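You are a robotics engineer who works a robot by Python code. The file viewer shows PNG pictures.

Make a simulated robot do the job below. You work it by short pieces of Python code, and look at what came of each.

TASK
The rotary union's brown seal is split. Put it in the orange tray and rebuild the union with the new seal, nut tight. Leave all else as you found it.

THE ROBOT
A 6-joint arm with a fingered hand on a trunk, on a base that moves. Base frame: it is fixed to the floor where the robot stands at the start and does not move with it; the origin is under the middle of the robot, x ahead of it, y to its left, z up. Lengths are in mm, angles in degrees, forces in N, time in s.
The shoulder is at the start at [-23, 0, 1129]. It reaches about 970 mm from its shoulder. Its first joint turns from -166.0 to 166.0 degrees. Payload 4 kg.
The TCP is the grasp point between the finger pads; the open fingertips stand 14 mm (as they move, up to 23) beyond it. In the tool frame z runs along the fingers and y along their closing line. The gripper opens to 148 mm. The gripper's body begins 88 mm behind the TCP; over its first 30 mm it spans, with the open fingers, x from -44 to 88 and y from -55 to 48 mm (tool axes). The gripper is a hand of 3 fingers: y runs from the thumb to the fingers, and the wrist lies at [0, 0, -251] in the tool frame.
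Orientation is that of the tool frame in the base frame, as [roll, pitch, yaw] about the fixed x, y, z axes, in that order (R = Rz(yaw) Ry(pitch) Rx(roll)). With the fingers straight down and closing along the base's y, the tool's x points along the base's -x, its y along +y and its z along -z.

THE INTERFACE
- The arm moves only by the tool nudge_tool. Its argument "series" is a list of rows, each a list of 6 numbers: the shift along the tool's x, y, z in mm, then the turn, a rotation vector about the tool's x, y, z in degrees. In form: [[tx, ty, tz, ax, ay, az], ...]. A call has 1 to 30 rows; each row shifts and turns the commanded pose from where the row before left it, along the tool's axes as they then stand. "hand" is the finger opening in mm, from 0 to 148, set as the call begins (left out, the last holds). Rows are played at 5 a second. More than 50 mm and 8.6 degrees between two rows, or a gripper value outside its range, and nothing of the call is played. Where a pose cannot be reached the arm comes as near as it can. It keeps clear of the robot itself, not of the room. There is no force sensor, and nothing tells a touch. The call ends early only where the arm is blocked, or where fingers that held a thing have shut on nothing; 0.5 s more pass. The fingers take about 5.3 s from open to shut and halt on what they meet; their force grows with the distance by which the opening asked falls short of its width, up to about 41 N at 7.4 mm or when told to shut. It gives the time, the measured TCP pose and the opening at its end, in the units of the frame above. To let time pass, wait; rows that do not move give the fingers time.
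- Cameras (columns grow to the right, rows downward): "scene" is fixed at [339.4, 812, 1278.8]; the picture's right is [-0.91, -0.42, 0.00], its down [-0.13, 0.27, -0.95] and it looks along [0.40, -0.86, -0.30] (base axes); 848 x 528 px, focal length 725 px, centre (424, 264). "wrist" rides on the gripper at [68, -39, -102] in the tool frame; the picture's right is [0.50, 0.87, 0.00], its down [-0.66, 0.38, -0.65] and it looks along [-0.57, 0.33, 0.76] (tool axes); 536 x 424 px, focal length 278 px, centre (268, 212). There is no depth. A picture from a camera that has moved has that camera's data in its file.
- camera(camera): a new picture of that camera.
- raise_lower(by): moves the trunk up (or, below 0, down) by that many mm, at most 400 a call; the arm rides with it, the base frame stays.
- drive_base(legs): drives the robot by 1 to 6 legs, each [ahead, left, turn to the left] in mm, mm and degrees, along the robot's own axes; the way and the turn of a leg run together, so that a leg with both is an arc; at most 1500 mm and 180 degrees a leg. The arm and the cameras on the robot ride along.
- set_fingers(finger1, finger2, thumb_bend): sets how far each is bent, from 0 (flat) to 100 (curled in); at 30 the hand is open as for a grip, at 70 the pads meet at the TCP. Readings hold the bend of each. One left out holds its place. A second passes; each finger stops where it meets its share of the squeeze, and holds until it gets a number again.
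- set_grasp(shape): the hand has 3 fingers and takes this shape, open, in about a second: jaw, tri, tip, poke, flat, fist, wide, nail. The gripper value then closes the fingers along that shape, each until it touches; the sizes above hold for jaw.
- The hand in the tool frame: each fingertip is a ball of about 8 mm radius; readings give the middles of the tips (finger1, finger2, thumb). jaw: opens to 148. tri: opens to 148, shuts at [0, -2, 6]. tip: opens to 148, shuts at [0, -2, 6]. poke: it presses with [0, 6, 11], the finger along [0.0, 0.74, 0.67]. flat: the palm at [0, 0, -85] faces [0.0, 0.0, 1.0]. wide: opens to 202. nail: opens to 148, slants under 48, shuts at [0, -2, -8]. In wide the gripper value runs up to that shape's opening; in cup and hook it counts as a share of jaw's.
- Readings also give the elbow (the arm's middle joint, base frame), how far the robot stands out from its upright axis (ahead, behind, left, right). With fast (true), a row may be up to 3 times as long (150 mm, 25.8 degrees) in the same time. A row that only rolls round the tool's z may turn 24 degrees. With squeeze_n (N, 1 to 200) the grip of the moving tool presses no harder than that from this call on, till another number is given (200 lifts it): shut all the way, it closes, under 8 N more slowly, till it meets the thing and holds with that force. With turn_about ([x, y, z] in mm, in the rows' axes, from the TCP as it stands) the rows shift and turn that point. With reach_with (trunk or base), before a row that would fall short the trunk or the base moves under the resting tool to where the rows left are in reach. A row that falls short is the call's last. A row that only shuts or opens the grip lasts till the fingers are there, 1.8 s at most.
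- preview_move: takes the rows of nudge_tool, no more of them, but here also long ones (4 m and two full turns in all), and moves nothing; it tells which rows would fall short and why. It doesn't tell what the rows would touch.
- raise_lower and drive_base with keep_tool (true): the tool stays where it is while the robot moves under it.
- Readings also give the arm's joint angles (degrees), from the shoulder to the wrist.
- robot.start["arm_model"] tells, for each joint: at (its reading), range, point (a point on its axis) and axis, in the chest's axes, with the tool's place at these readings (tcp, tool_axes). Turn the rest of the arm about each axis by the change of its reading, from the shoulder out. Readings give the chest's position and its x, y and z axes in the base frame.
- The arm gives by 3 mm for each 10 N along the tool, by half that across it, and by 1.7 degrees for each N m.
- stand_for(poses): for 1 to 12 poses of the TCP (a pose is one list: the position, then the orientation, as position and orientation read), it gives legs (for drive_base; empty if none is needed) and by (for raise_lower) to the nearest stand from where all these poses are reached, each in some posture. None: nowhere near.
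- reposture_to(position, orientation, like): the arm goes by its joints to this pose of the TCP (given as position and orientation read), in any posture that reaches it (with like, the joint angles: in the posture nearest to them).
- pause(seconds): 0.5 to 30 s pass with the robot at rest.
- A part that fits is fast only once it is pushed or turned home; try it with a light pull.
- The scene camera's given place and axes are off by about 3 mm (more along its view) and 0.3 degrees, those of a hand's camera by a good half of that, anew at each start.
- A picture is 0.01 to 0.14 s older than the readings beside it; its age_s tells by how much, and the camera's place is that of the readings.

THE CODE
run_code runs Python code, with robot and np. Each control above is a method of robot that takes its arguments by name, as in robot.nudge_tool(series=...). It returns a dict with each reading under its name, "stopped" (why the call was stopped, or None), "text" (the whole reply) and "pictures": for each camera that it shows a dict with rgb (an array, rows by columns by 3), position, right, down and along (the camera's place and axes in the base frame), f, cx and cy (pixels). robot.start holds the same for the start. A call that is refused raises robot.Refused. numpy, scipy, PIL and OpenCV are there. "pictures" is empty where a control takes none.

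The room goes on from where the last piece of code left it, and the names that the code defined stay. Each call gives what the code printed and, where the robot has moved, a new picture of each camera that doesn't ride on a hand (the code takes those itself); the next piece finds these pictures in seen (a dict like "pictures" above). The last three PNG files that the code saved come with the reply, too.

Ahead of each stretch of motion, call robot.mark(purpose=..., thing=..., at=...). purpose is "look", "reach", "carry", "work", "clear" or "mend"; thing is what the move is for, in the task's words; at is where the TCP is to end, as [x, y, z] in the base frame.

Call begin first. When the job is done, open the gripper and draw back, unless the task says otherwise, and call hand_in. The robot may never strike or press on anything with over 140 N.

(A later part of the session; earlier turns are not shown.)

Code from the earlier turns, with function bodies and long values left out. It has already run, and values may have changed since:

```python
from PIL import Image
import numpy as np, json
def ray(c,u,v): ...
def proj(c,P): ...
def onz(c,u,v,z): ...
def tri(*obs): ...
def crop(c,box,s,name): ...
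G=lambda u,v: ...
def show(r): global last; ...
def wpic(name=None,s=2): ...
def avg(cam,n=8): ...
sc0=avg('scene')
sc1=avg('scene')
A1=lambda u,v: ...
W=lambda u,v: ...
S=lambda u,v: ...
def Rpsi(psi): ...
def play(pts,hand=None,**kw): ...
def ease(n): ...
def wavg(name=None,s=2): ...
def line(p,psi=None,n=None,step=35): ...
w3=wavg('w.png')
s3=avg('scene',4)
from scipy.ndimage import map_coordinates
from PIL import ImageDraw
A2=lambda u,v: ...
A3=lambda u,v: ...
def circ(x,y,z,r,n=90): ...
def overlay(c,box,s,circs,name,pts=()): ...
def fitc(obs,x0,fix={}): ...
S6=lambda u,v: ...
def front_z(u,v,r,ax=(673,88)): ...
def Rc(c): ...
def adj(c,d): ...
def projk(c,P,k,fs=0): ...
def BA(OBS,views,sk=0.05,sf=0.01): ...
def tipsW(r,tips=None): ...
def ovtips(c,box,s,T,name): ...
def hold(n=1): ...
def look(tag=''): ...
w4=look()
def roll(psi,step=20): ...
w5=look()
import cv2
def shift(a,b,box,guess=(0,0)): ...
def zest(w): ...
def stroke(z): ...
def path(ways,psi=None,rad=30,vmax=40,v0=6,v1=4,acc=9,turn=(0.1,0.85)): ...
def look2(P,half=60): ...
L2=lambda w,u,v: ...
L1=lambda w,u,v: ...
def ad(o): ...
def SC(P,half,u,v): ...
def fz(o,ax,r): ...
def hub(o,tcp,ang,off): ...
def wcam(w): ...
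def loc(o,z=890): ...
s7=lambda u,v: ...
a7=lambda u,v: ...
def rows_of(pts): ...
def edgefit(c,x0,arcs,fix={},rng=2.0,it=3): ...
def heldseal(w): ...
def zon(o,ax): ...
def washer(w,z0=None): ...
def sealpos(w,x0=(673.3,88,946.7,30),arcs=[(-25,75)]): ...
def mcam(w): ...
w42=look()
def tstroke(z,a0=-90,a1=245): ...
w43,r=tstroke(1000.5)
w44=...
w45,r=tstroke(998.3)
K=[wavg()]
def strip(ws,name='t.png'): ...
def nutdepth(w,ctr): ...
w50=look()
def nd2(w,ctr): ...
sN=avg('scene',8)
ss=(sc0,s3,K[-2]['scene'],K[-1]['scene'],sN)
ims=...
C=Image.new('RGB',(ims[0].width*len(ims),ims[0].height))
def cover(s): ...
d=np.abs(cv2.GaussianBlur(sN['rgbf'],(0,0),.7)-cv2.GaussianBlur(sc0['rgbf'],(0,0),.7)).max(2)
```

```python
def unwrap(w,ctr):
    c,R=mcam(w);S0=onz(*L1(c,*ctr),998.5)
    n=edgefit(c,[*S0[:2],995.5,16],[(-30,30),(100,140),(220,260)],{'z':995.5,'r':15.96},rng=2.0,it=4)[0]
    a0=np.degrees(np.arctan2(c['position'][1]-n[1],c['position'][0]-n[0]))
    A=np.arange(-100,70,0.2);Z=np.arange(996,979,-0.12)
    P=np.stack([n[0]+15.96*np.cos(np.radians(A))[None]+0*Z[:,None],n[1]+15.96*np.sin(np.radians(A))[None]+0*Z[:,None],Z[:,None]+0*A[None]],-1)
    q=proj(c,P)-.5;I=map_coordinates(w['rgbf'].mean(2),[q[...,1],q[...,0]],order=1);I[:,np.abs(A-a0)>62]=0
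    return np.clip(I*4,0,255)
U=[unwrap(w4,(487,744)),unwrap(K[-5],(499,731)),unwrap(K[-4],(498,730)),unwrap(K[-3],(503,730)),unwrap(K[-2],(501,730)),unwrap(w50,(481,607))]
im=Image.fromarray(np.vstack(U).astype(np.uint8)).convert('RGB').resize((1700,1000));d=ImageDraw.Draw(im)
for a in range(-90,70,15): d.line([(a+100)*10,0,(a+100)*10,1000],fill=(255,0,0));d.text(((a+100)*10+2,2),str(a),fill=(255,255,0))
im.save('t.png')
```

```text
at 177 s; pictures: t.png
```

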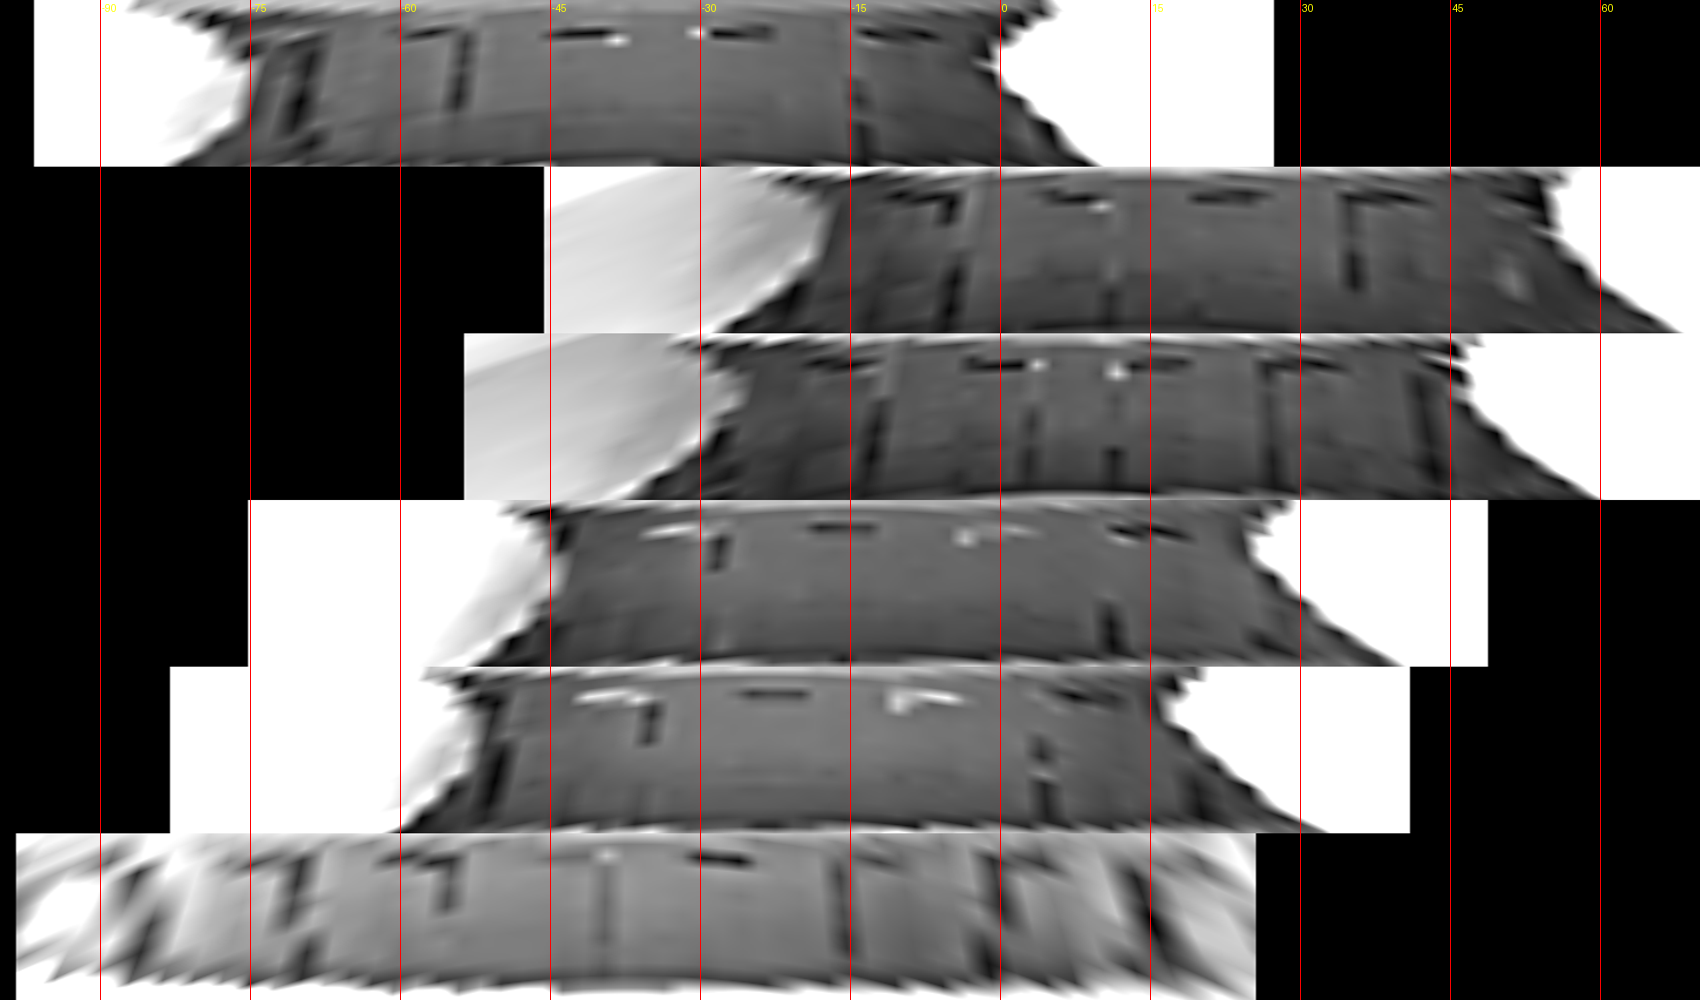

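```python
for n,s in (('start free',s3),('start gripped',w4['scene']),('-120 gripped',w5['scene']),('335',w42['scene']),('670',w43['scene']),('1005',w44['scene']),('1340',w45['scene']),('1418',K[1]['scene']),('slip',K[-1]['scene']),('now',w50['scene'])):
    g=s['rgbf'][:,412:434,1];y0={'335':283,'670':284,'1005':286}.get(n,287)
    print(n,y0);print(g[y0:y0+5].round().astype(int))
```

```text
start free 287
[[168  56  68  84  80  76  74  79  77  73  56  40 106 121 104 126 196  31  38  46  61  70]
 [174  44  33  42  78  87  84  82  80  72  62  62  54  48  49  46  52  57  66  63  68  70]
 [176  34  36  52  22  19  40  51  78  74  76  74  74  71  68  66  67  72  77  68  67  59]
 [176  34  40  32  31  29  30  24  20  20  19  18  19  16  34  16  18  18  17  20  21  20]
 [180  34  42  33  31  33  30  30  27  56  26  27  28  25  25  24  26  25  25  33  27  27]]
start gripped 287
[[ 64  49  62  82  73  71  70  69  69  68  43  38  95 102  86  99 150  27  34  36  59 129]
 [ 62  64  12  34  75  84  77  73  72  66  51  60  50  41  47  46  46  49  47  67  94 126]
 [ 59  48  11  18  13   9  34  46  69  67  74  71  68  61  62  59  58  52  92 104  69 110]
 [ 56  42  16  20  23  21  21  18  15  16  13  11  11   8  28   4   0  41 111  84  70 100]
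 [ 51  46  19  23  23  22  23  24  22  49  32  20  22  18  16   7  54 111  85  75  70  52]]
-120 gripped 287
[[ 82  48  30  75  83  79  71  71  71  70  48  46  42  39  40  33  34  43  80  49 112 127]
 [ 77  58  20  18  37  45  73  82  76  80  62  64  59  53  51  49  48  92  67  65  64 121]
 [ 63  48   8  41  33  19  17  16  33  26  31  52  49  47  55  38  56  90  66  67  78  47]
 [ 54  45  22  34  17  26  48  18  26  22  20  16  14  12   9   2  77  76  66  68  62  78]
 [ 48  40  21  32  18  27  30  13  28  26  25  23  20  36  19   4  99  70  63  67  66  64]]
335 283
[[68 55 37 75 81 80 78 71 69 78 70 52 53 51 49 50 51 57 64 58 62 50]
 [66 61 19  5 36 82 75 85 85 83 80 73 70 67 66 71 72 73 66 57 65 51]
 [60 47 28 39 19 15 16 18 38 38 49 61 72 70 71 70 58 52 47 67 67 51]
 [57 58 22 25 27 28 11 29 25 27 24 19 14 11  9  7  1  0 65 76 62 54]
 [51 53 24 20 29 27 17 31 29 21 29 25 25 22 19 16 18 73 85 65 59 54]]
670 284
[[71 36 58 80 77 68 74 73 73 70 59 48 98 92 92 95 45 50 58 65 73 63]
 [67 43 15 37 74 70 82 81 77 74 65 66 66 63 60 66 70 70 73 67 69 64]
 [59 52 39 21 18 17 35 34 63 75 68 89 86 87 86 86 86 86 68 60 80 57]
 [58 58 20 26 25 41 21 23 25 18 13 11  9  9  7  6  4  0  0 77 81 71]
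 [52 51 23 27 28 14 26 22 22 25 39 45 19 19 19 17 11 20 80 79 71 69]]
1005 286
[[63 61 19 47 73 83 82 75 73 70 77 77 77 81 80 76 77 74 72 66 81 74]
 [60 62 21 24 11 37 31 81 73 87 82 83 83 81 84 77 82 77 69 84 65 58]
 [56 54  5 32 45 26 20 20 20 17 36 34 33 30 30 29 23 16 71 56 62 53]
 [52 48 24 30 31 29 29 29 29 27 23 22 17 16 14 12  0 68 80 65 58 44]
 [48 43 26 31 27 30 28 28 29 29 28 26 23 22 18 11 48 92 70 60 60 48]]
1340 287
[[ 65  43  30  74  79  75  66  69  69  71  49  46  41  45  39  35  39  36  39  43  77 116]
 [ 60  67  15  10  33  74  68  79  77  72  67  64  59  56  52  61  60  60  47  94  76  87]
 [ 58  51  14  38  24  15  12  12  34  32  41  51  59  62  57  58  40  33  94  87  71  77]
 [ 53  51  16  23   8  24  54  25  21  21  19  15  11  10   7   2   0  77  97  77  68  62]
 [ 50  48  19  26  11  26  23  23  24  24  22  19  19  18  15   4  64 108  79  72  67  53]]
1418 287
[[ 74  65  55  85  79  73  75  72  71  66  46  41  39 109  89 109  31  31  73  60  49  68]
 [ 65  68  17  37  55  76  83  79  75  73  63  60  55  47  36  50  51  46  94  67  63  52]
 [ 54  57  47  37  16  15  37  31  61  68  66  63  69  65  60  66  57  63  88  66  63  70]
 [ 51  51  33  15  25  56  22  21  22  17  15  13  12   9   9   5   0 109  73  66  61  67]
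 [ 47  46  34  18  27  25  25  27  24  24  23  43  40  17  17  10  51 104  66  65  61  68]]
slip 287
[[ 38  53  25  22  25  30  29  29  30  30  24  37  42  69  91 109 109  68  25  27  41  48]
 [134  39  42  27  22  15  31  29  32  33  30  31  29  30  25  27  27  37  44  44  47  49]
 [180  37  35  36  32  32  32  31  33  34  32  34  36  37  42  46  50  54  51  53  52  47]
 [176  26  34  31  31  30  30  29  28  27  25  25  29  27  27  26  31  28  31  25  27  26]
 [177  28  35  32  31  30  23  29  29  28  27  25  26  27  24  24  27  26  26  30  30  29]]
now 287
[[166  66  84  87  82  79  78  77  77  76  52  83 105 120 169 183 201  50  39  50  62  75]
 [175  49  35  56  81  90  84  82  77  79  62  61  55  49  46  45  50  57  66  69  72  76]
 [176  41  38  33  21  43  38  81  75  88  82  77  74  72  71  70  70  75  77  79  86  63]
 [178  33  40  56  31  31  29  20  20  19  16  37  33  34  32  32  32  35  17  17  20  21]
 [179  34  41  33  32  30  31  27  55  28  27  24  25  24  24  23  24  24  27  28  29  30]]
at 177 s; pictures: none, as the robot has not moved
```

```python
print(onz(*L1(wcam(w50),481,607),998.5))
T=np.array([673.0,87.9]);z=995.4
robot.mark(purpose='mend',thing='nut of the rotary union',at=[673.0,87.9,z])
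r=play(line([*T,z],190),hand=44)
r=play(hold(2),hand=0,squeeze_n=200)
M=[look()]
def rim(w): print(w['scene']['rgbf'][289:291,419:433,1].round().astype(int))
rim(M[-1])
```

```text
[672.22  88.57 998.5 ]
{'stopped': None, 'clock': 178.4, 'position': [671.8, 88.6, 995.5], 'orientation': [179.8, -0.2, -9.5], 'gripper_width': 44.4, 'bend': [58.0, 58.0, 58.0], 'fingertips': [[26.1, 14.9, 6.0], [-26.4, 14.7, 6.2], [-0.2, -30.4, 5.7]], 'joint angles': [-10.2, 24.4, 0.0, 96.0, -2.0, 52.3, 110.9]}
 cmd [673.   87.9 995.4] 190.0  meas-cmd [-1.2  0.7  0.1] rot err [-0.23 -0.16  0.5 ] chest [123.7, 0.7, 1132.6]
{'stopped': None, 'clock': 180.0, 'position': [672.9, 89.1, 995.8], 'orientation': [179.8, -0.2, -9.9], 'gripper_width': 27.2, 'bend': [63.0, 64.0, 63.0], 'fingertips': [[18.1, 10.9, 5.3], [-16.2, 10.7, 5.8], [-0.1, -19.9, 5.6]], 'joint angles': [-10.2, 24.4, 0.0, 96.0, -1.9, 52.2, 111.1]}
 cmd [673.   87.9 995.4] 190.0  meas-cmd [-0.1  1.2  0.4] rot err [-0.23 -0.16  0.1 ] chest [123.9, 0.9, 1132.5]
[[ 82  73  80 111 107  48  60  58  60  62  66  71  72  80]
 [ 69  74  79  89 135  12  20  23  24  25  29  32  17  18]]
at 180 s; pictures: scene, a.png, s.png
```

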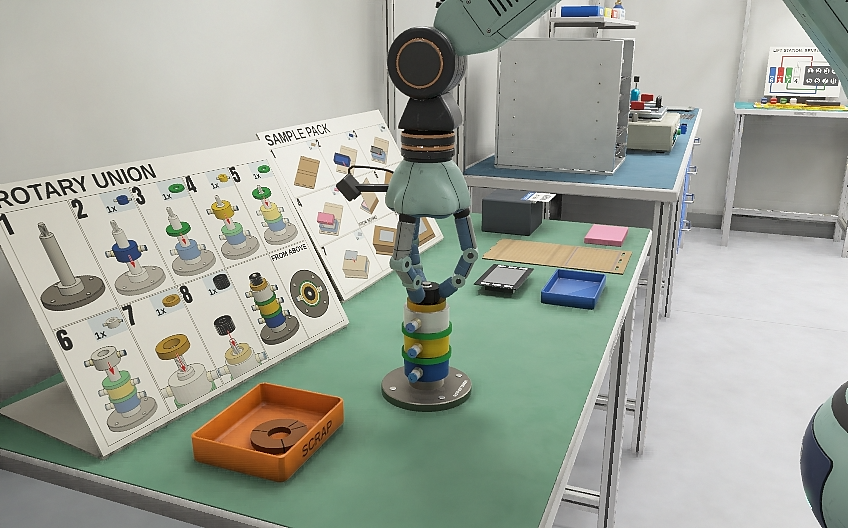

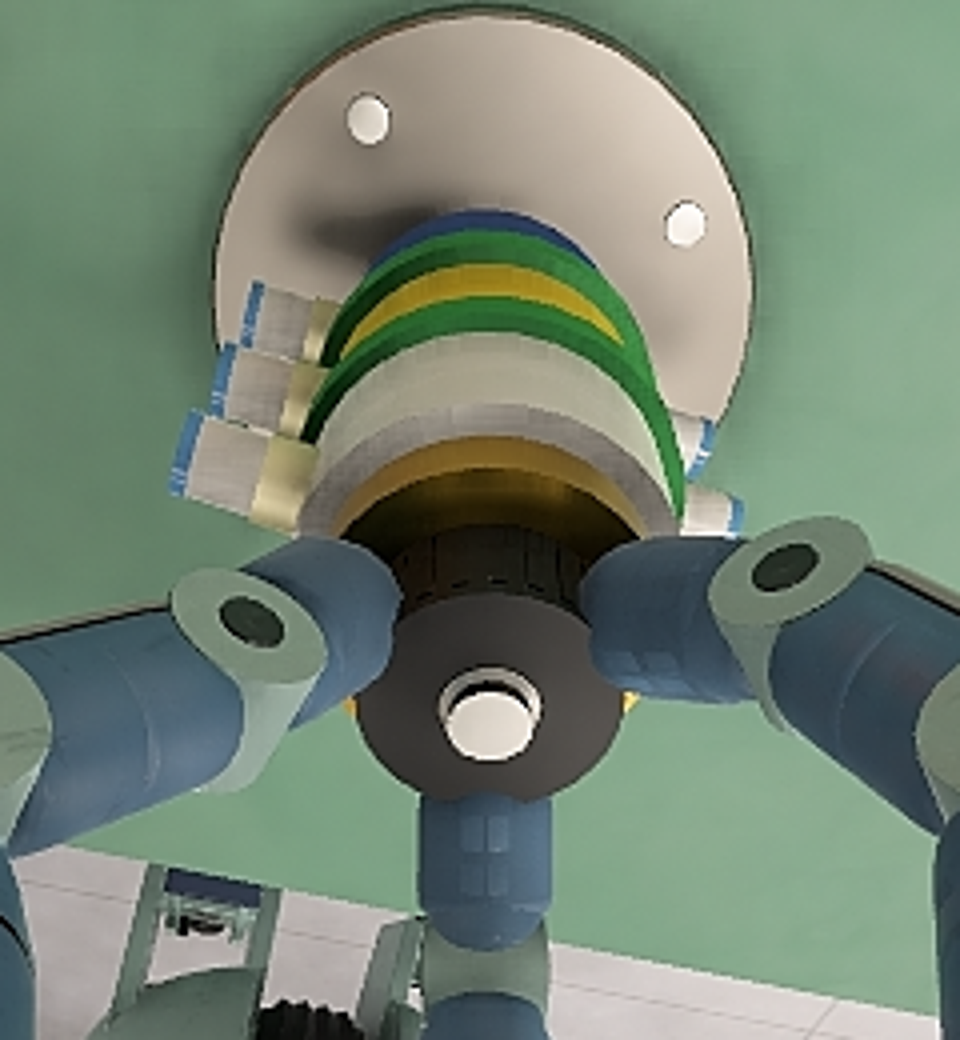

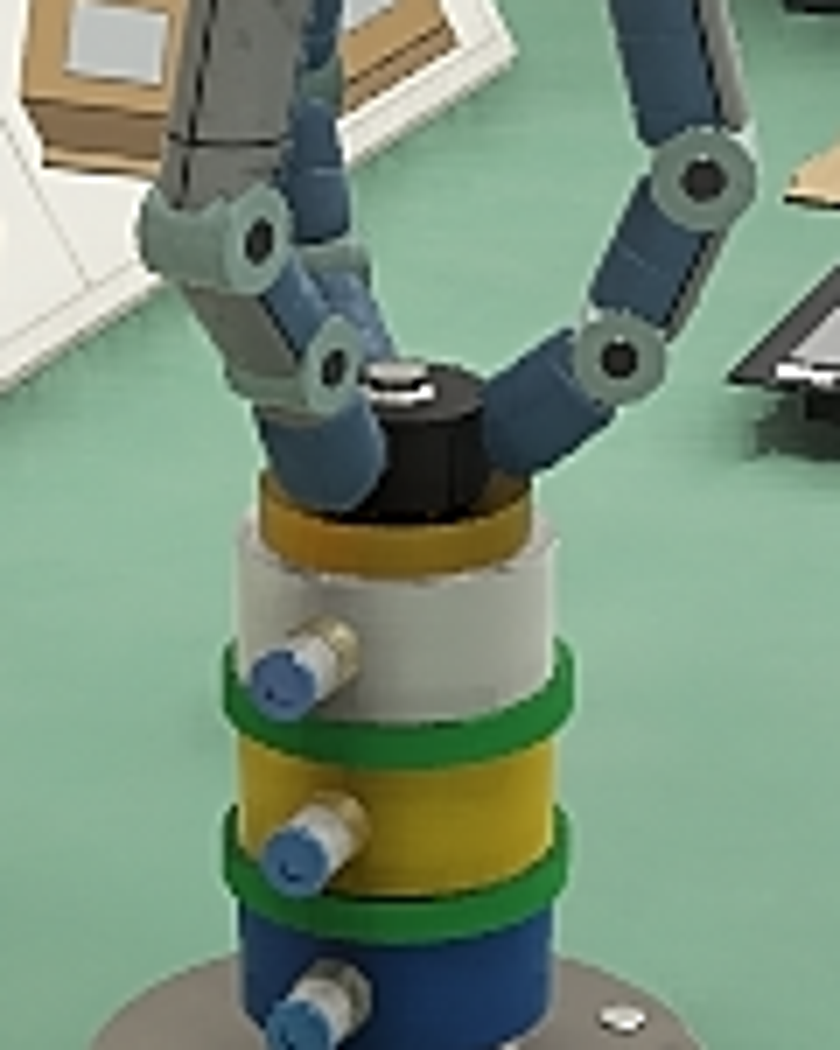

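```python
def flex(w):
    a=w['rgbf'][232:242,245:305];b=(a[...,2]-a[...,1]>5).mean(0);return round(float(((np.arange(245,305)+.5)*b).sum()/b.sum()-150)*4,1)
print([flex(k) for k in K[:-1]],flex(M[0]))
r=play([np.r_[T,994.2,190],np.r_[T,993.0,193],np.r_[T,992.2,198],np.r_[T,992.2,203],np.r_[T,992.2,206]])
M.append(look());rim(M[-1]);print(flex(M[-1]));strip(M[-3:])
```

```text
[484.0, 487.0, 487.2, 488.0, 490.0, 496.2, 496.0, 511.6, 511.2] 488.0
{'stopped': None, 'clock': 181.5, 'position': [672.0, 89.5, 994.1], 'orientation': [-179.9, -0.3, -25.2], 'gripper_width': 27.6, 'bend': [63.0, 66.0, 63.0], 'fingertips': [[21.3, 6.7, 5.0], [-11.9, 13.7, 4.4], [0.6, -19.4, 5.6]], 'joint angles': [-10.2, 24.4, 0.0, 96.3, -1.8, 51.7, 126.3]}
 cmd [673.   87.9 992.2] 206.0  meas-cmd [-1.   1.6  1.9] rot err [-0.04 -0.31  0.8 ] chest [122.4, 0.6, 1133.4]
[[112 110  36  52  54  59  60  48  58  57  65  66  66  77]
 [ 98 129   2  15  20  25  26  24  24  28  32  32  17  17]]
524.2
at 181 s; pictures: scene, a.png, s.png, t.png
```

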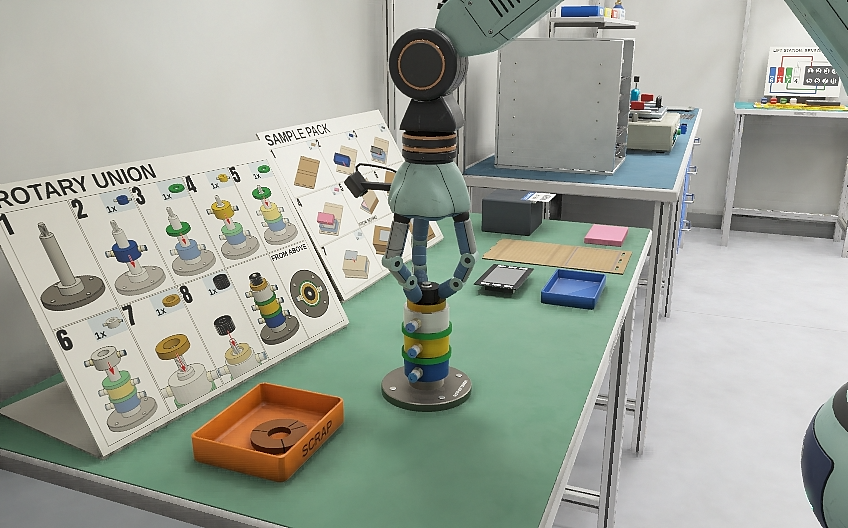

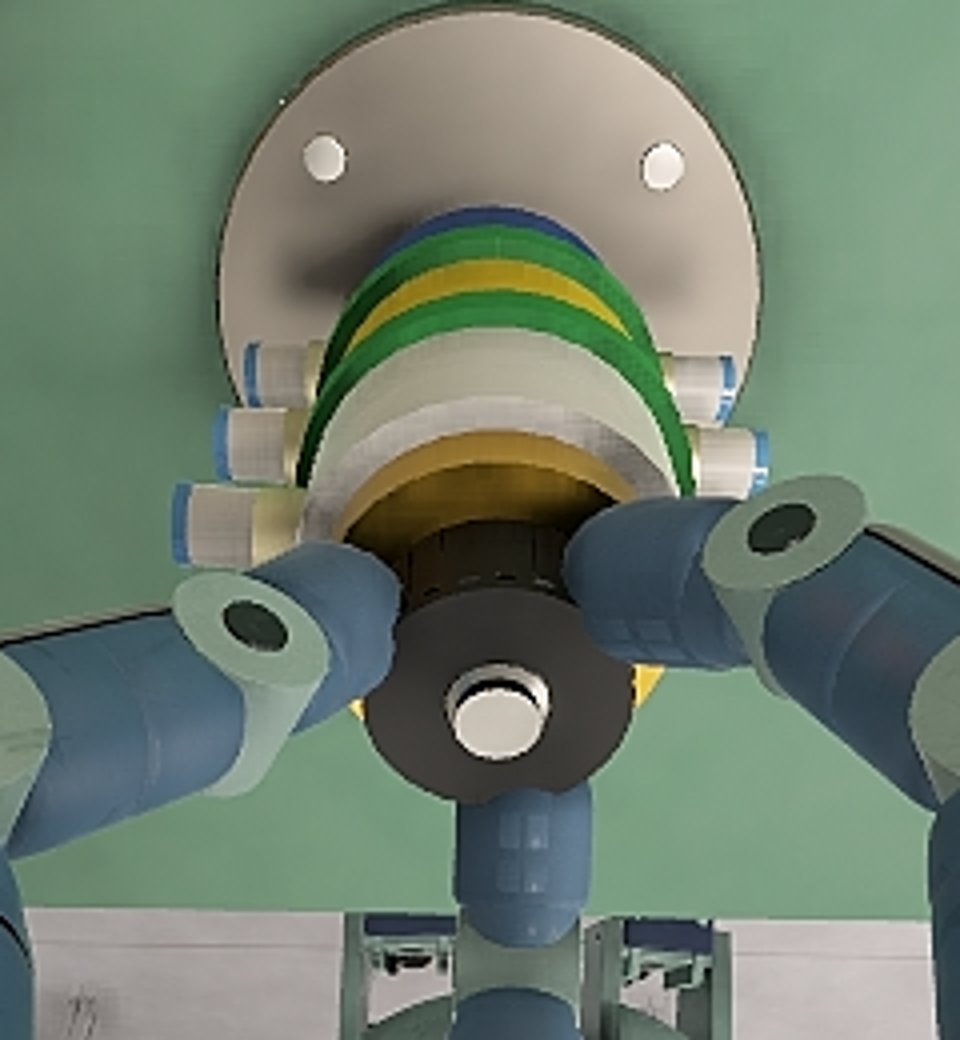

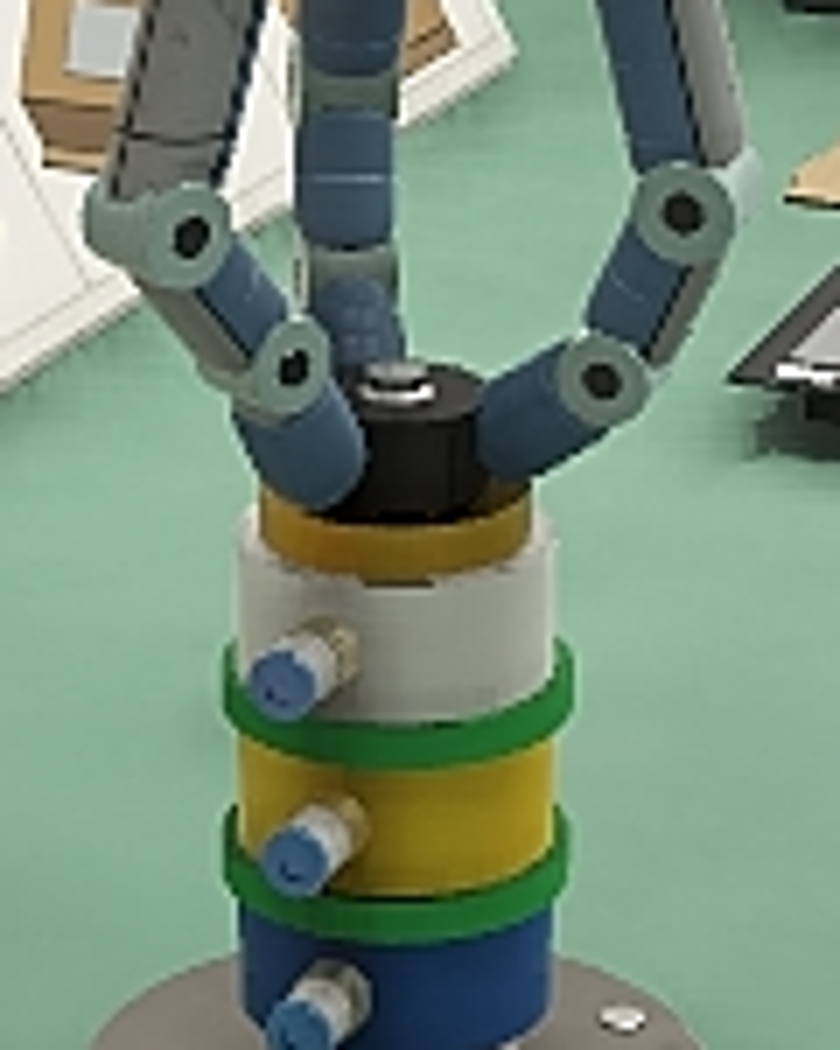

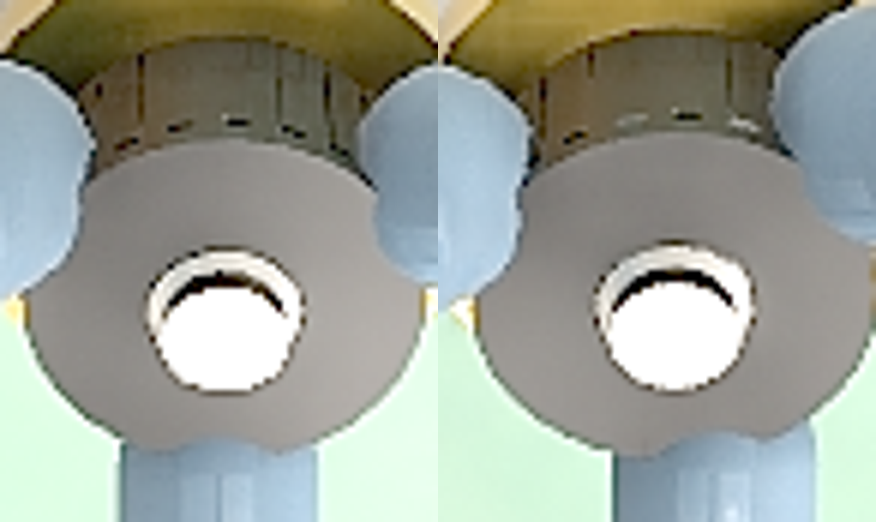

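```python
U=[unwrap(K[-2],(501,730)),unwrap(w50,(481,607)),unwrap(M[0],(490,726)),unwrap(M[1],(497,724))]
im=Image.fromarray(np.vstack(U).astype(np.uint8)).convert('RGB').resize((1700,700));d=ImageDraw.Draw(im)
for a in range(-90,70,15): d.line([(a+100)*10,0,(a+100)*10,700],fill=(255,0,0));d.text(((a+100)*10+2,2),str(a),fill=(255,255,0))
im.save('t.png')
```

```text
at 181 s; pictures: t.png
```

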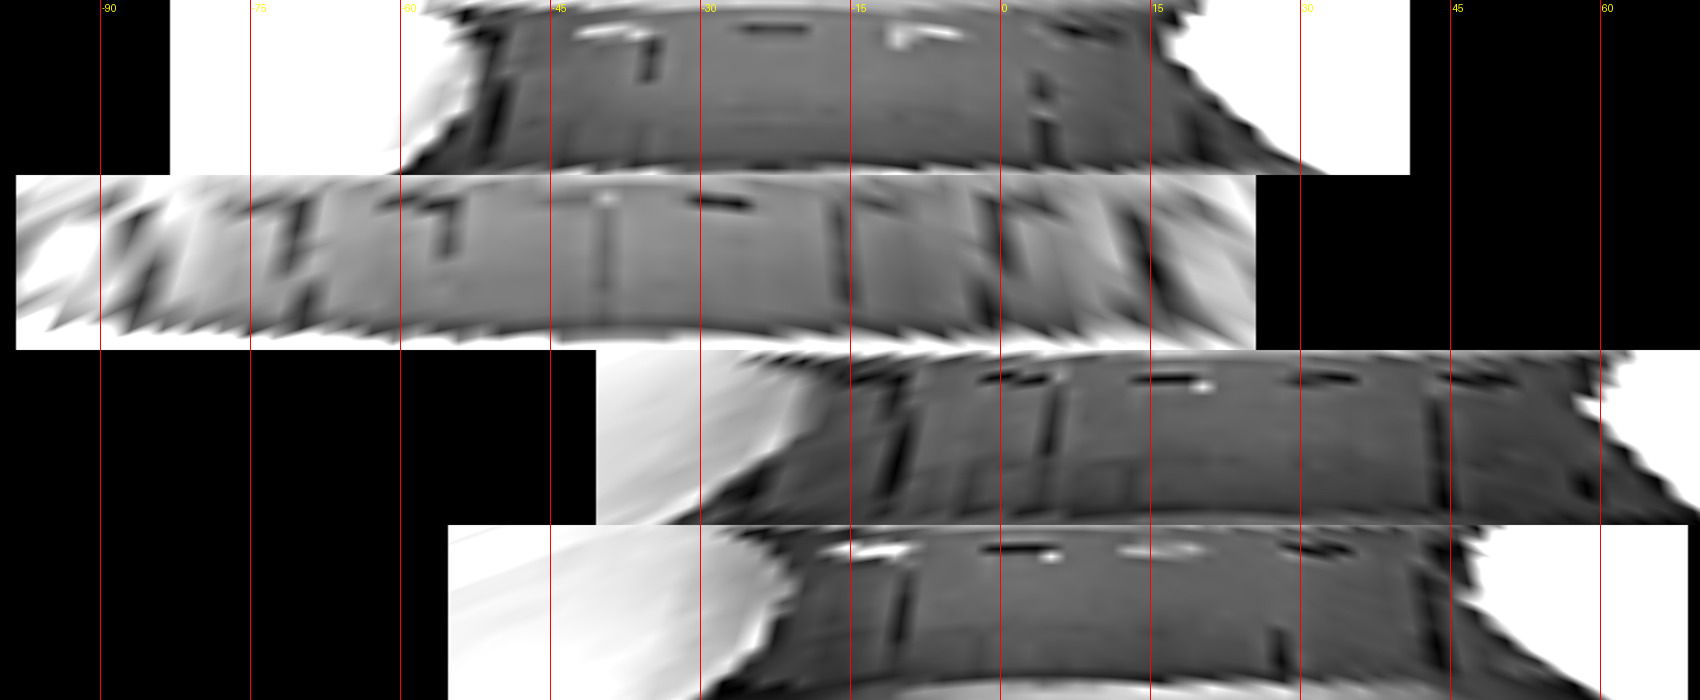

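```python
robot.mark(purpose='clear',thing='nut of the rotary union',at=[590,30,1130])
r=play([np.r_[T,994,204],np.r_[T,996,203],np.r_[T,997,203]],hand=100)
r=play(path([[*T,1065],[590,30,1130]],rad=[(35,50)],acc=8,v0=6,v1=6))
wF=wavg('w.png');sF=avg('scene',6);crop(sF,(360,260,500,420),7,'s.png')
print(sF['rgbf'][289:291,419:435,1].round().astype(int))
```

```text
{'stopped': None, 'clock': 182.6, 'position': [671.7, 88.4, 997.5], 'orientation': [-179.9, 0.0, -23.0], 'gripper_width': 96.7, 'bend': [44.0, 44.0, 44.0], 'fingertips': [[48.0, 26.8, 6.2], [-48.8, 29.1, 6.4], [0.2, -58.0, 6.1]], 'joint angles': [-9.9, 24.3, 0.0, 95.8, -1.5, 52.5, 123.7]}
 cmd [673.   87.9 997. ] 203.0  meas-cmd [-1.3  0.5  0.5] rot err [ 0.09 -0.04 -0.  ] chest [123.7, -0.4, 1133.6]
{'stopped': None, 'clock': 184.9, 'position': [591.5, 28.8, 1129.0], 'orientation': [-179.9, 0.0, -23.0], 'gripper_width': 100.0, 'bend': [43.0, 43.0, 43.0], 'fingertips': [[49.8, 27.9, 5.4], [-49.7, 29.1, 6.5], [0.2, -58.0, 6.1]], 'joint angles': [-4.0, 3.4, 0.0, 103.9, -0.4, 65.2, 117.1]}
 cmd [ 590.   30. 1130.] 203.0  meas-cmd [ 1.5 -1.2 -1. ] rot err [ 0.09 -0.04 -0.  ] chest [123.7, -0.5, 1133.6]
[[90 82 96 93 86 84 83 82 80 79 85 88 90 96 71 63]
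 [20 17 16 16 40 37 38 35 35 37 40 18 21 21 22 26]]
at 185 s; pictures: scene, w.png, s.png
```

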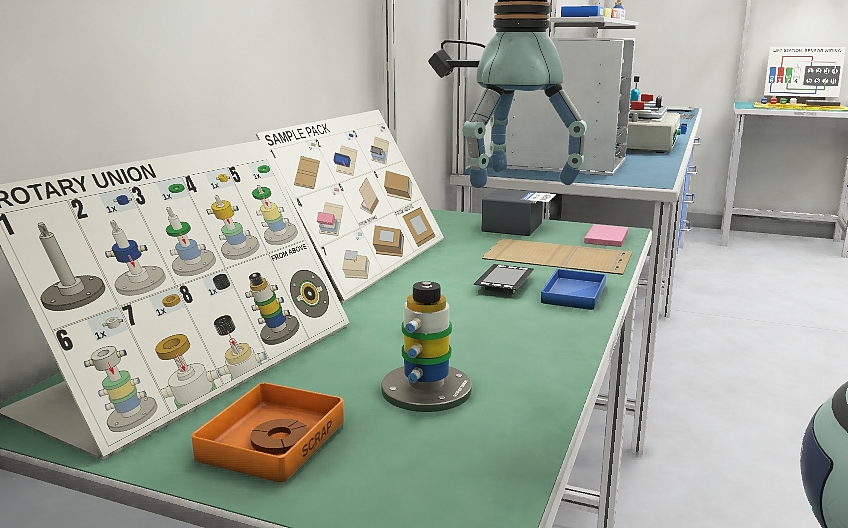

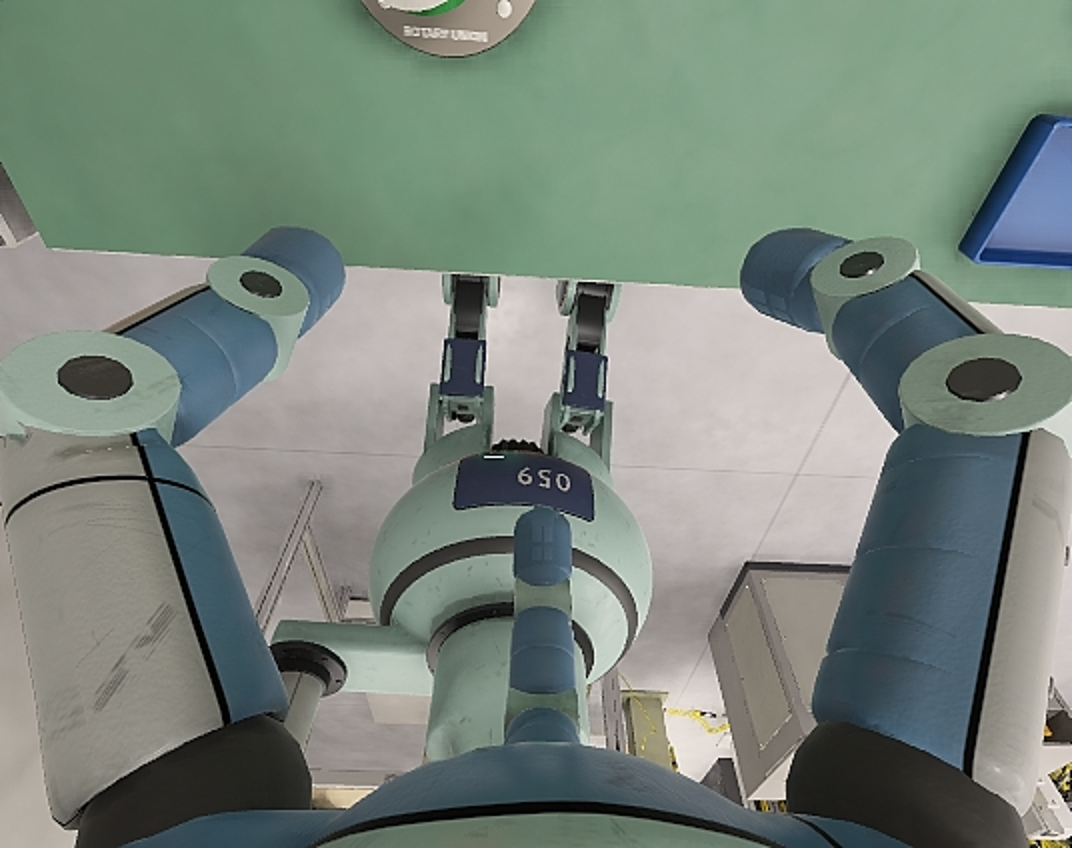

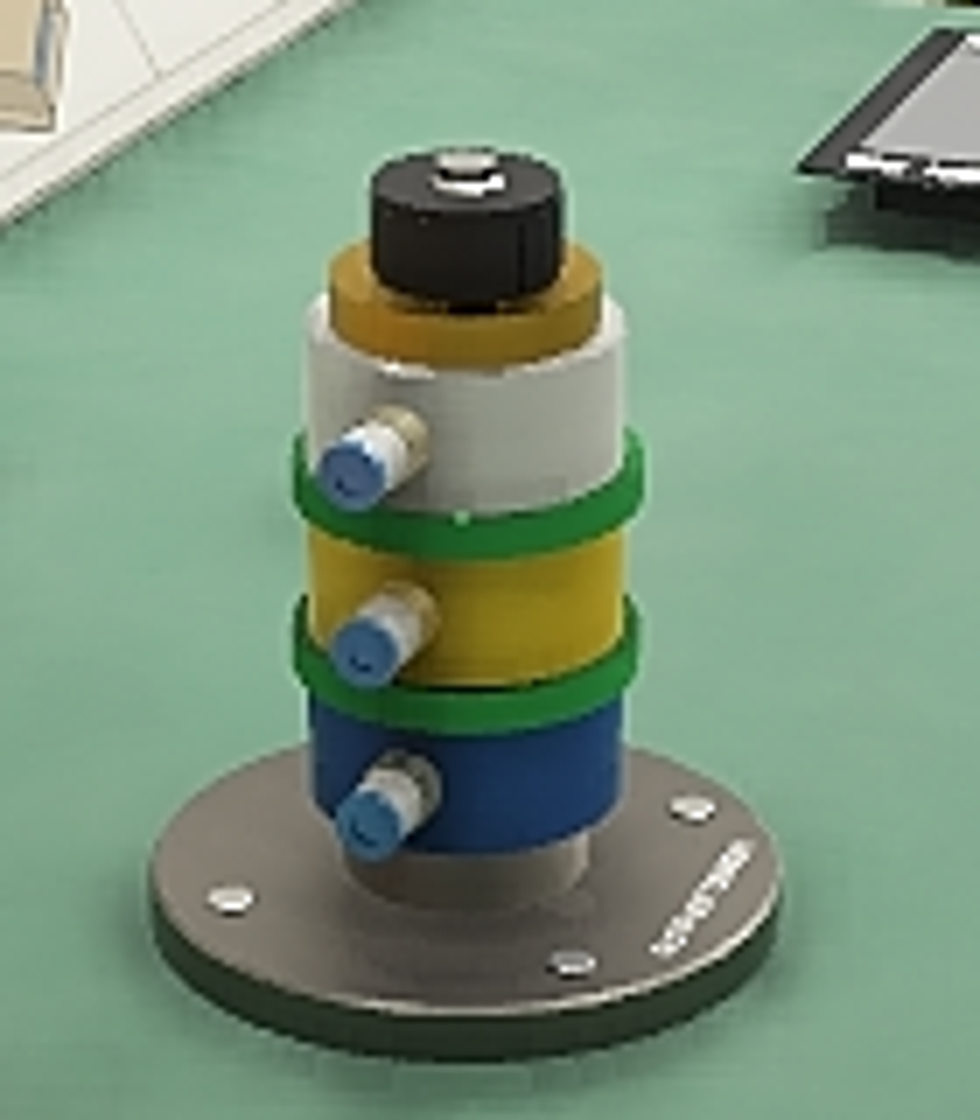

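Request:
hand_in()

```text
Handed in.
```

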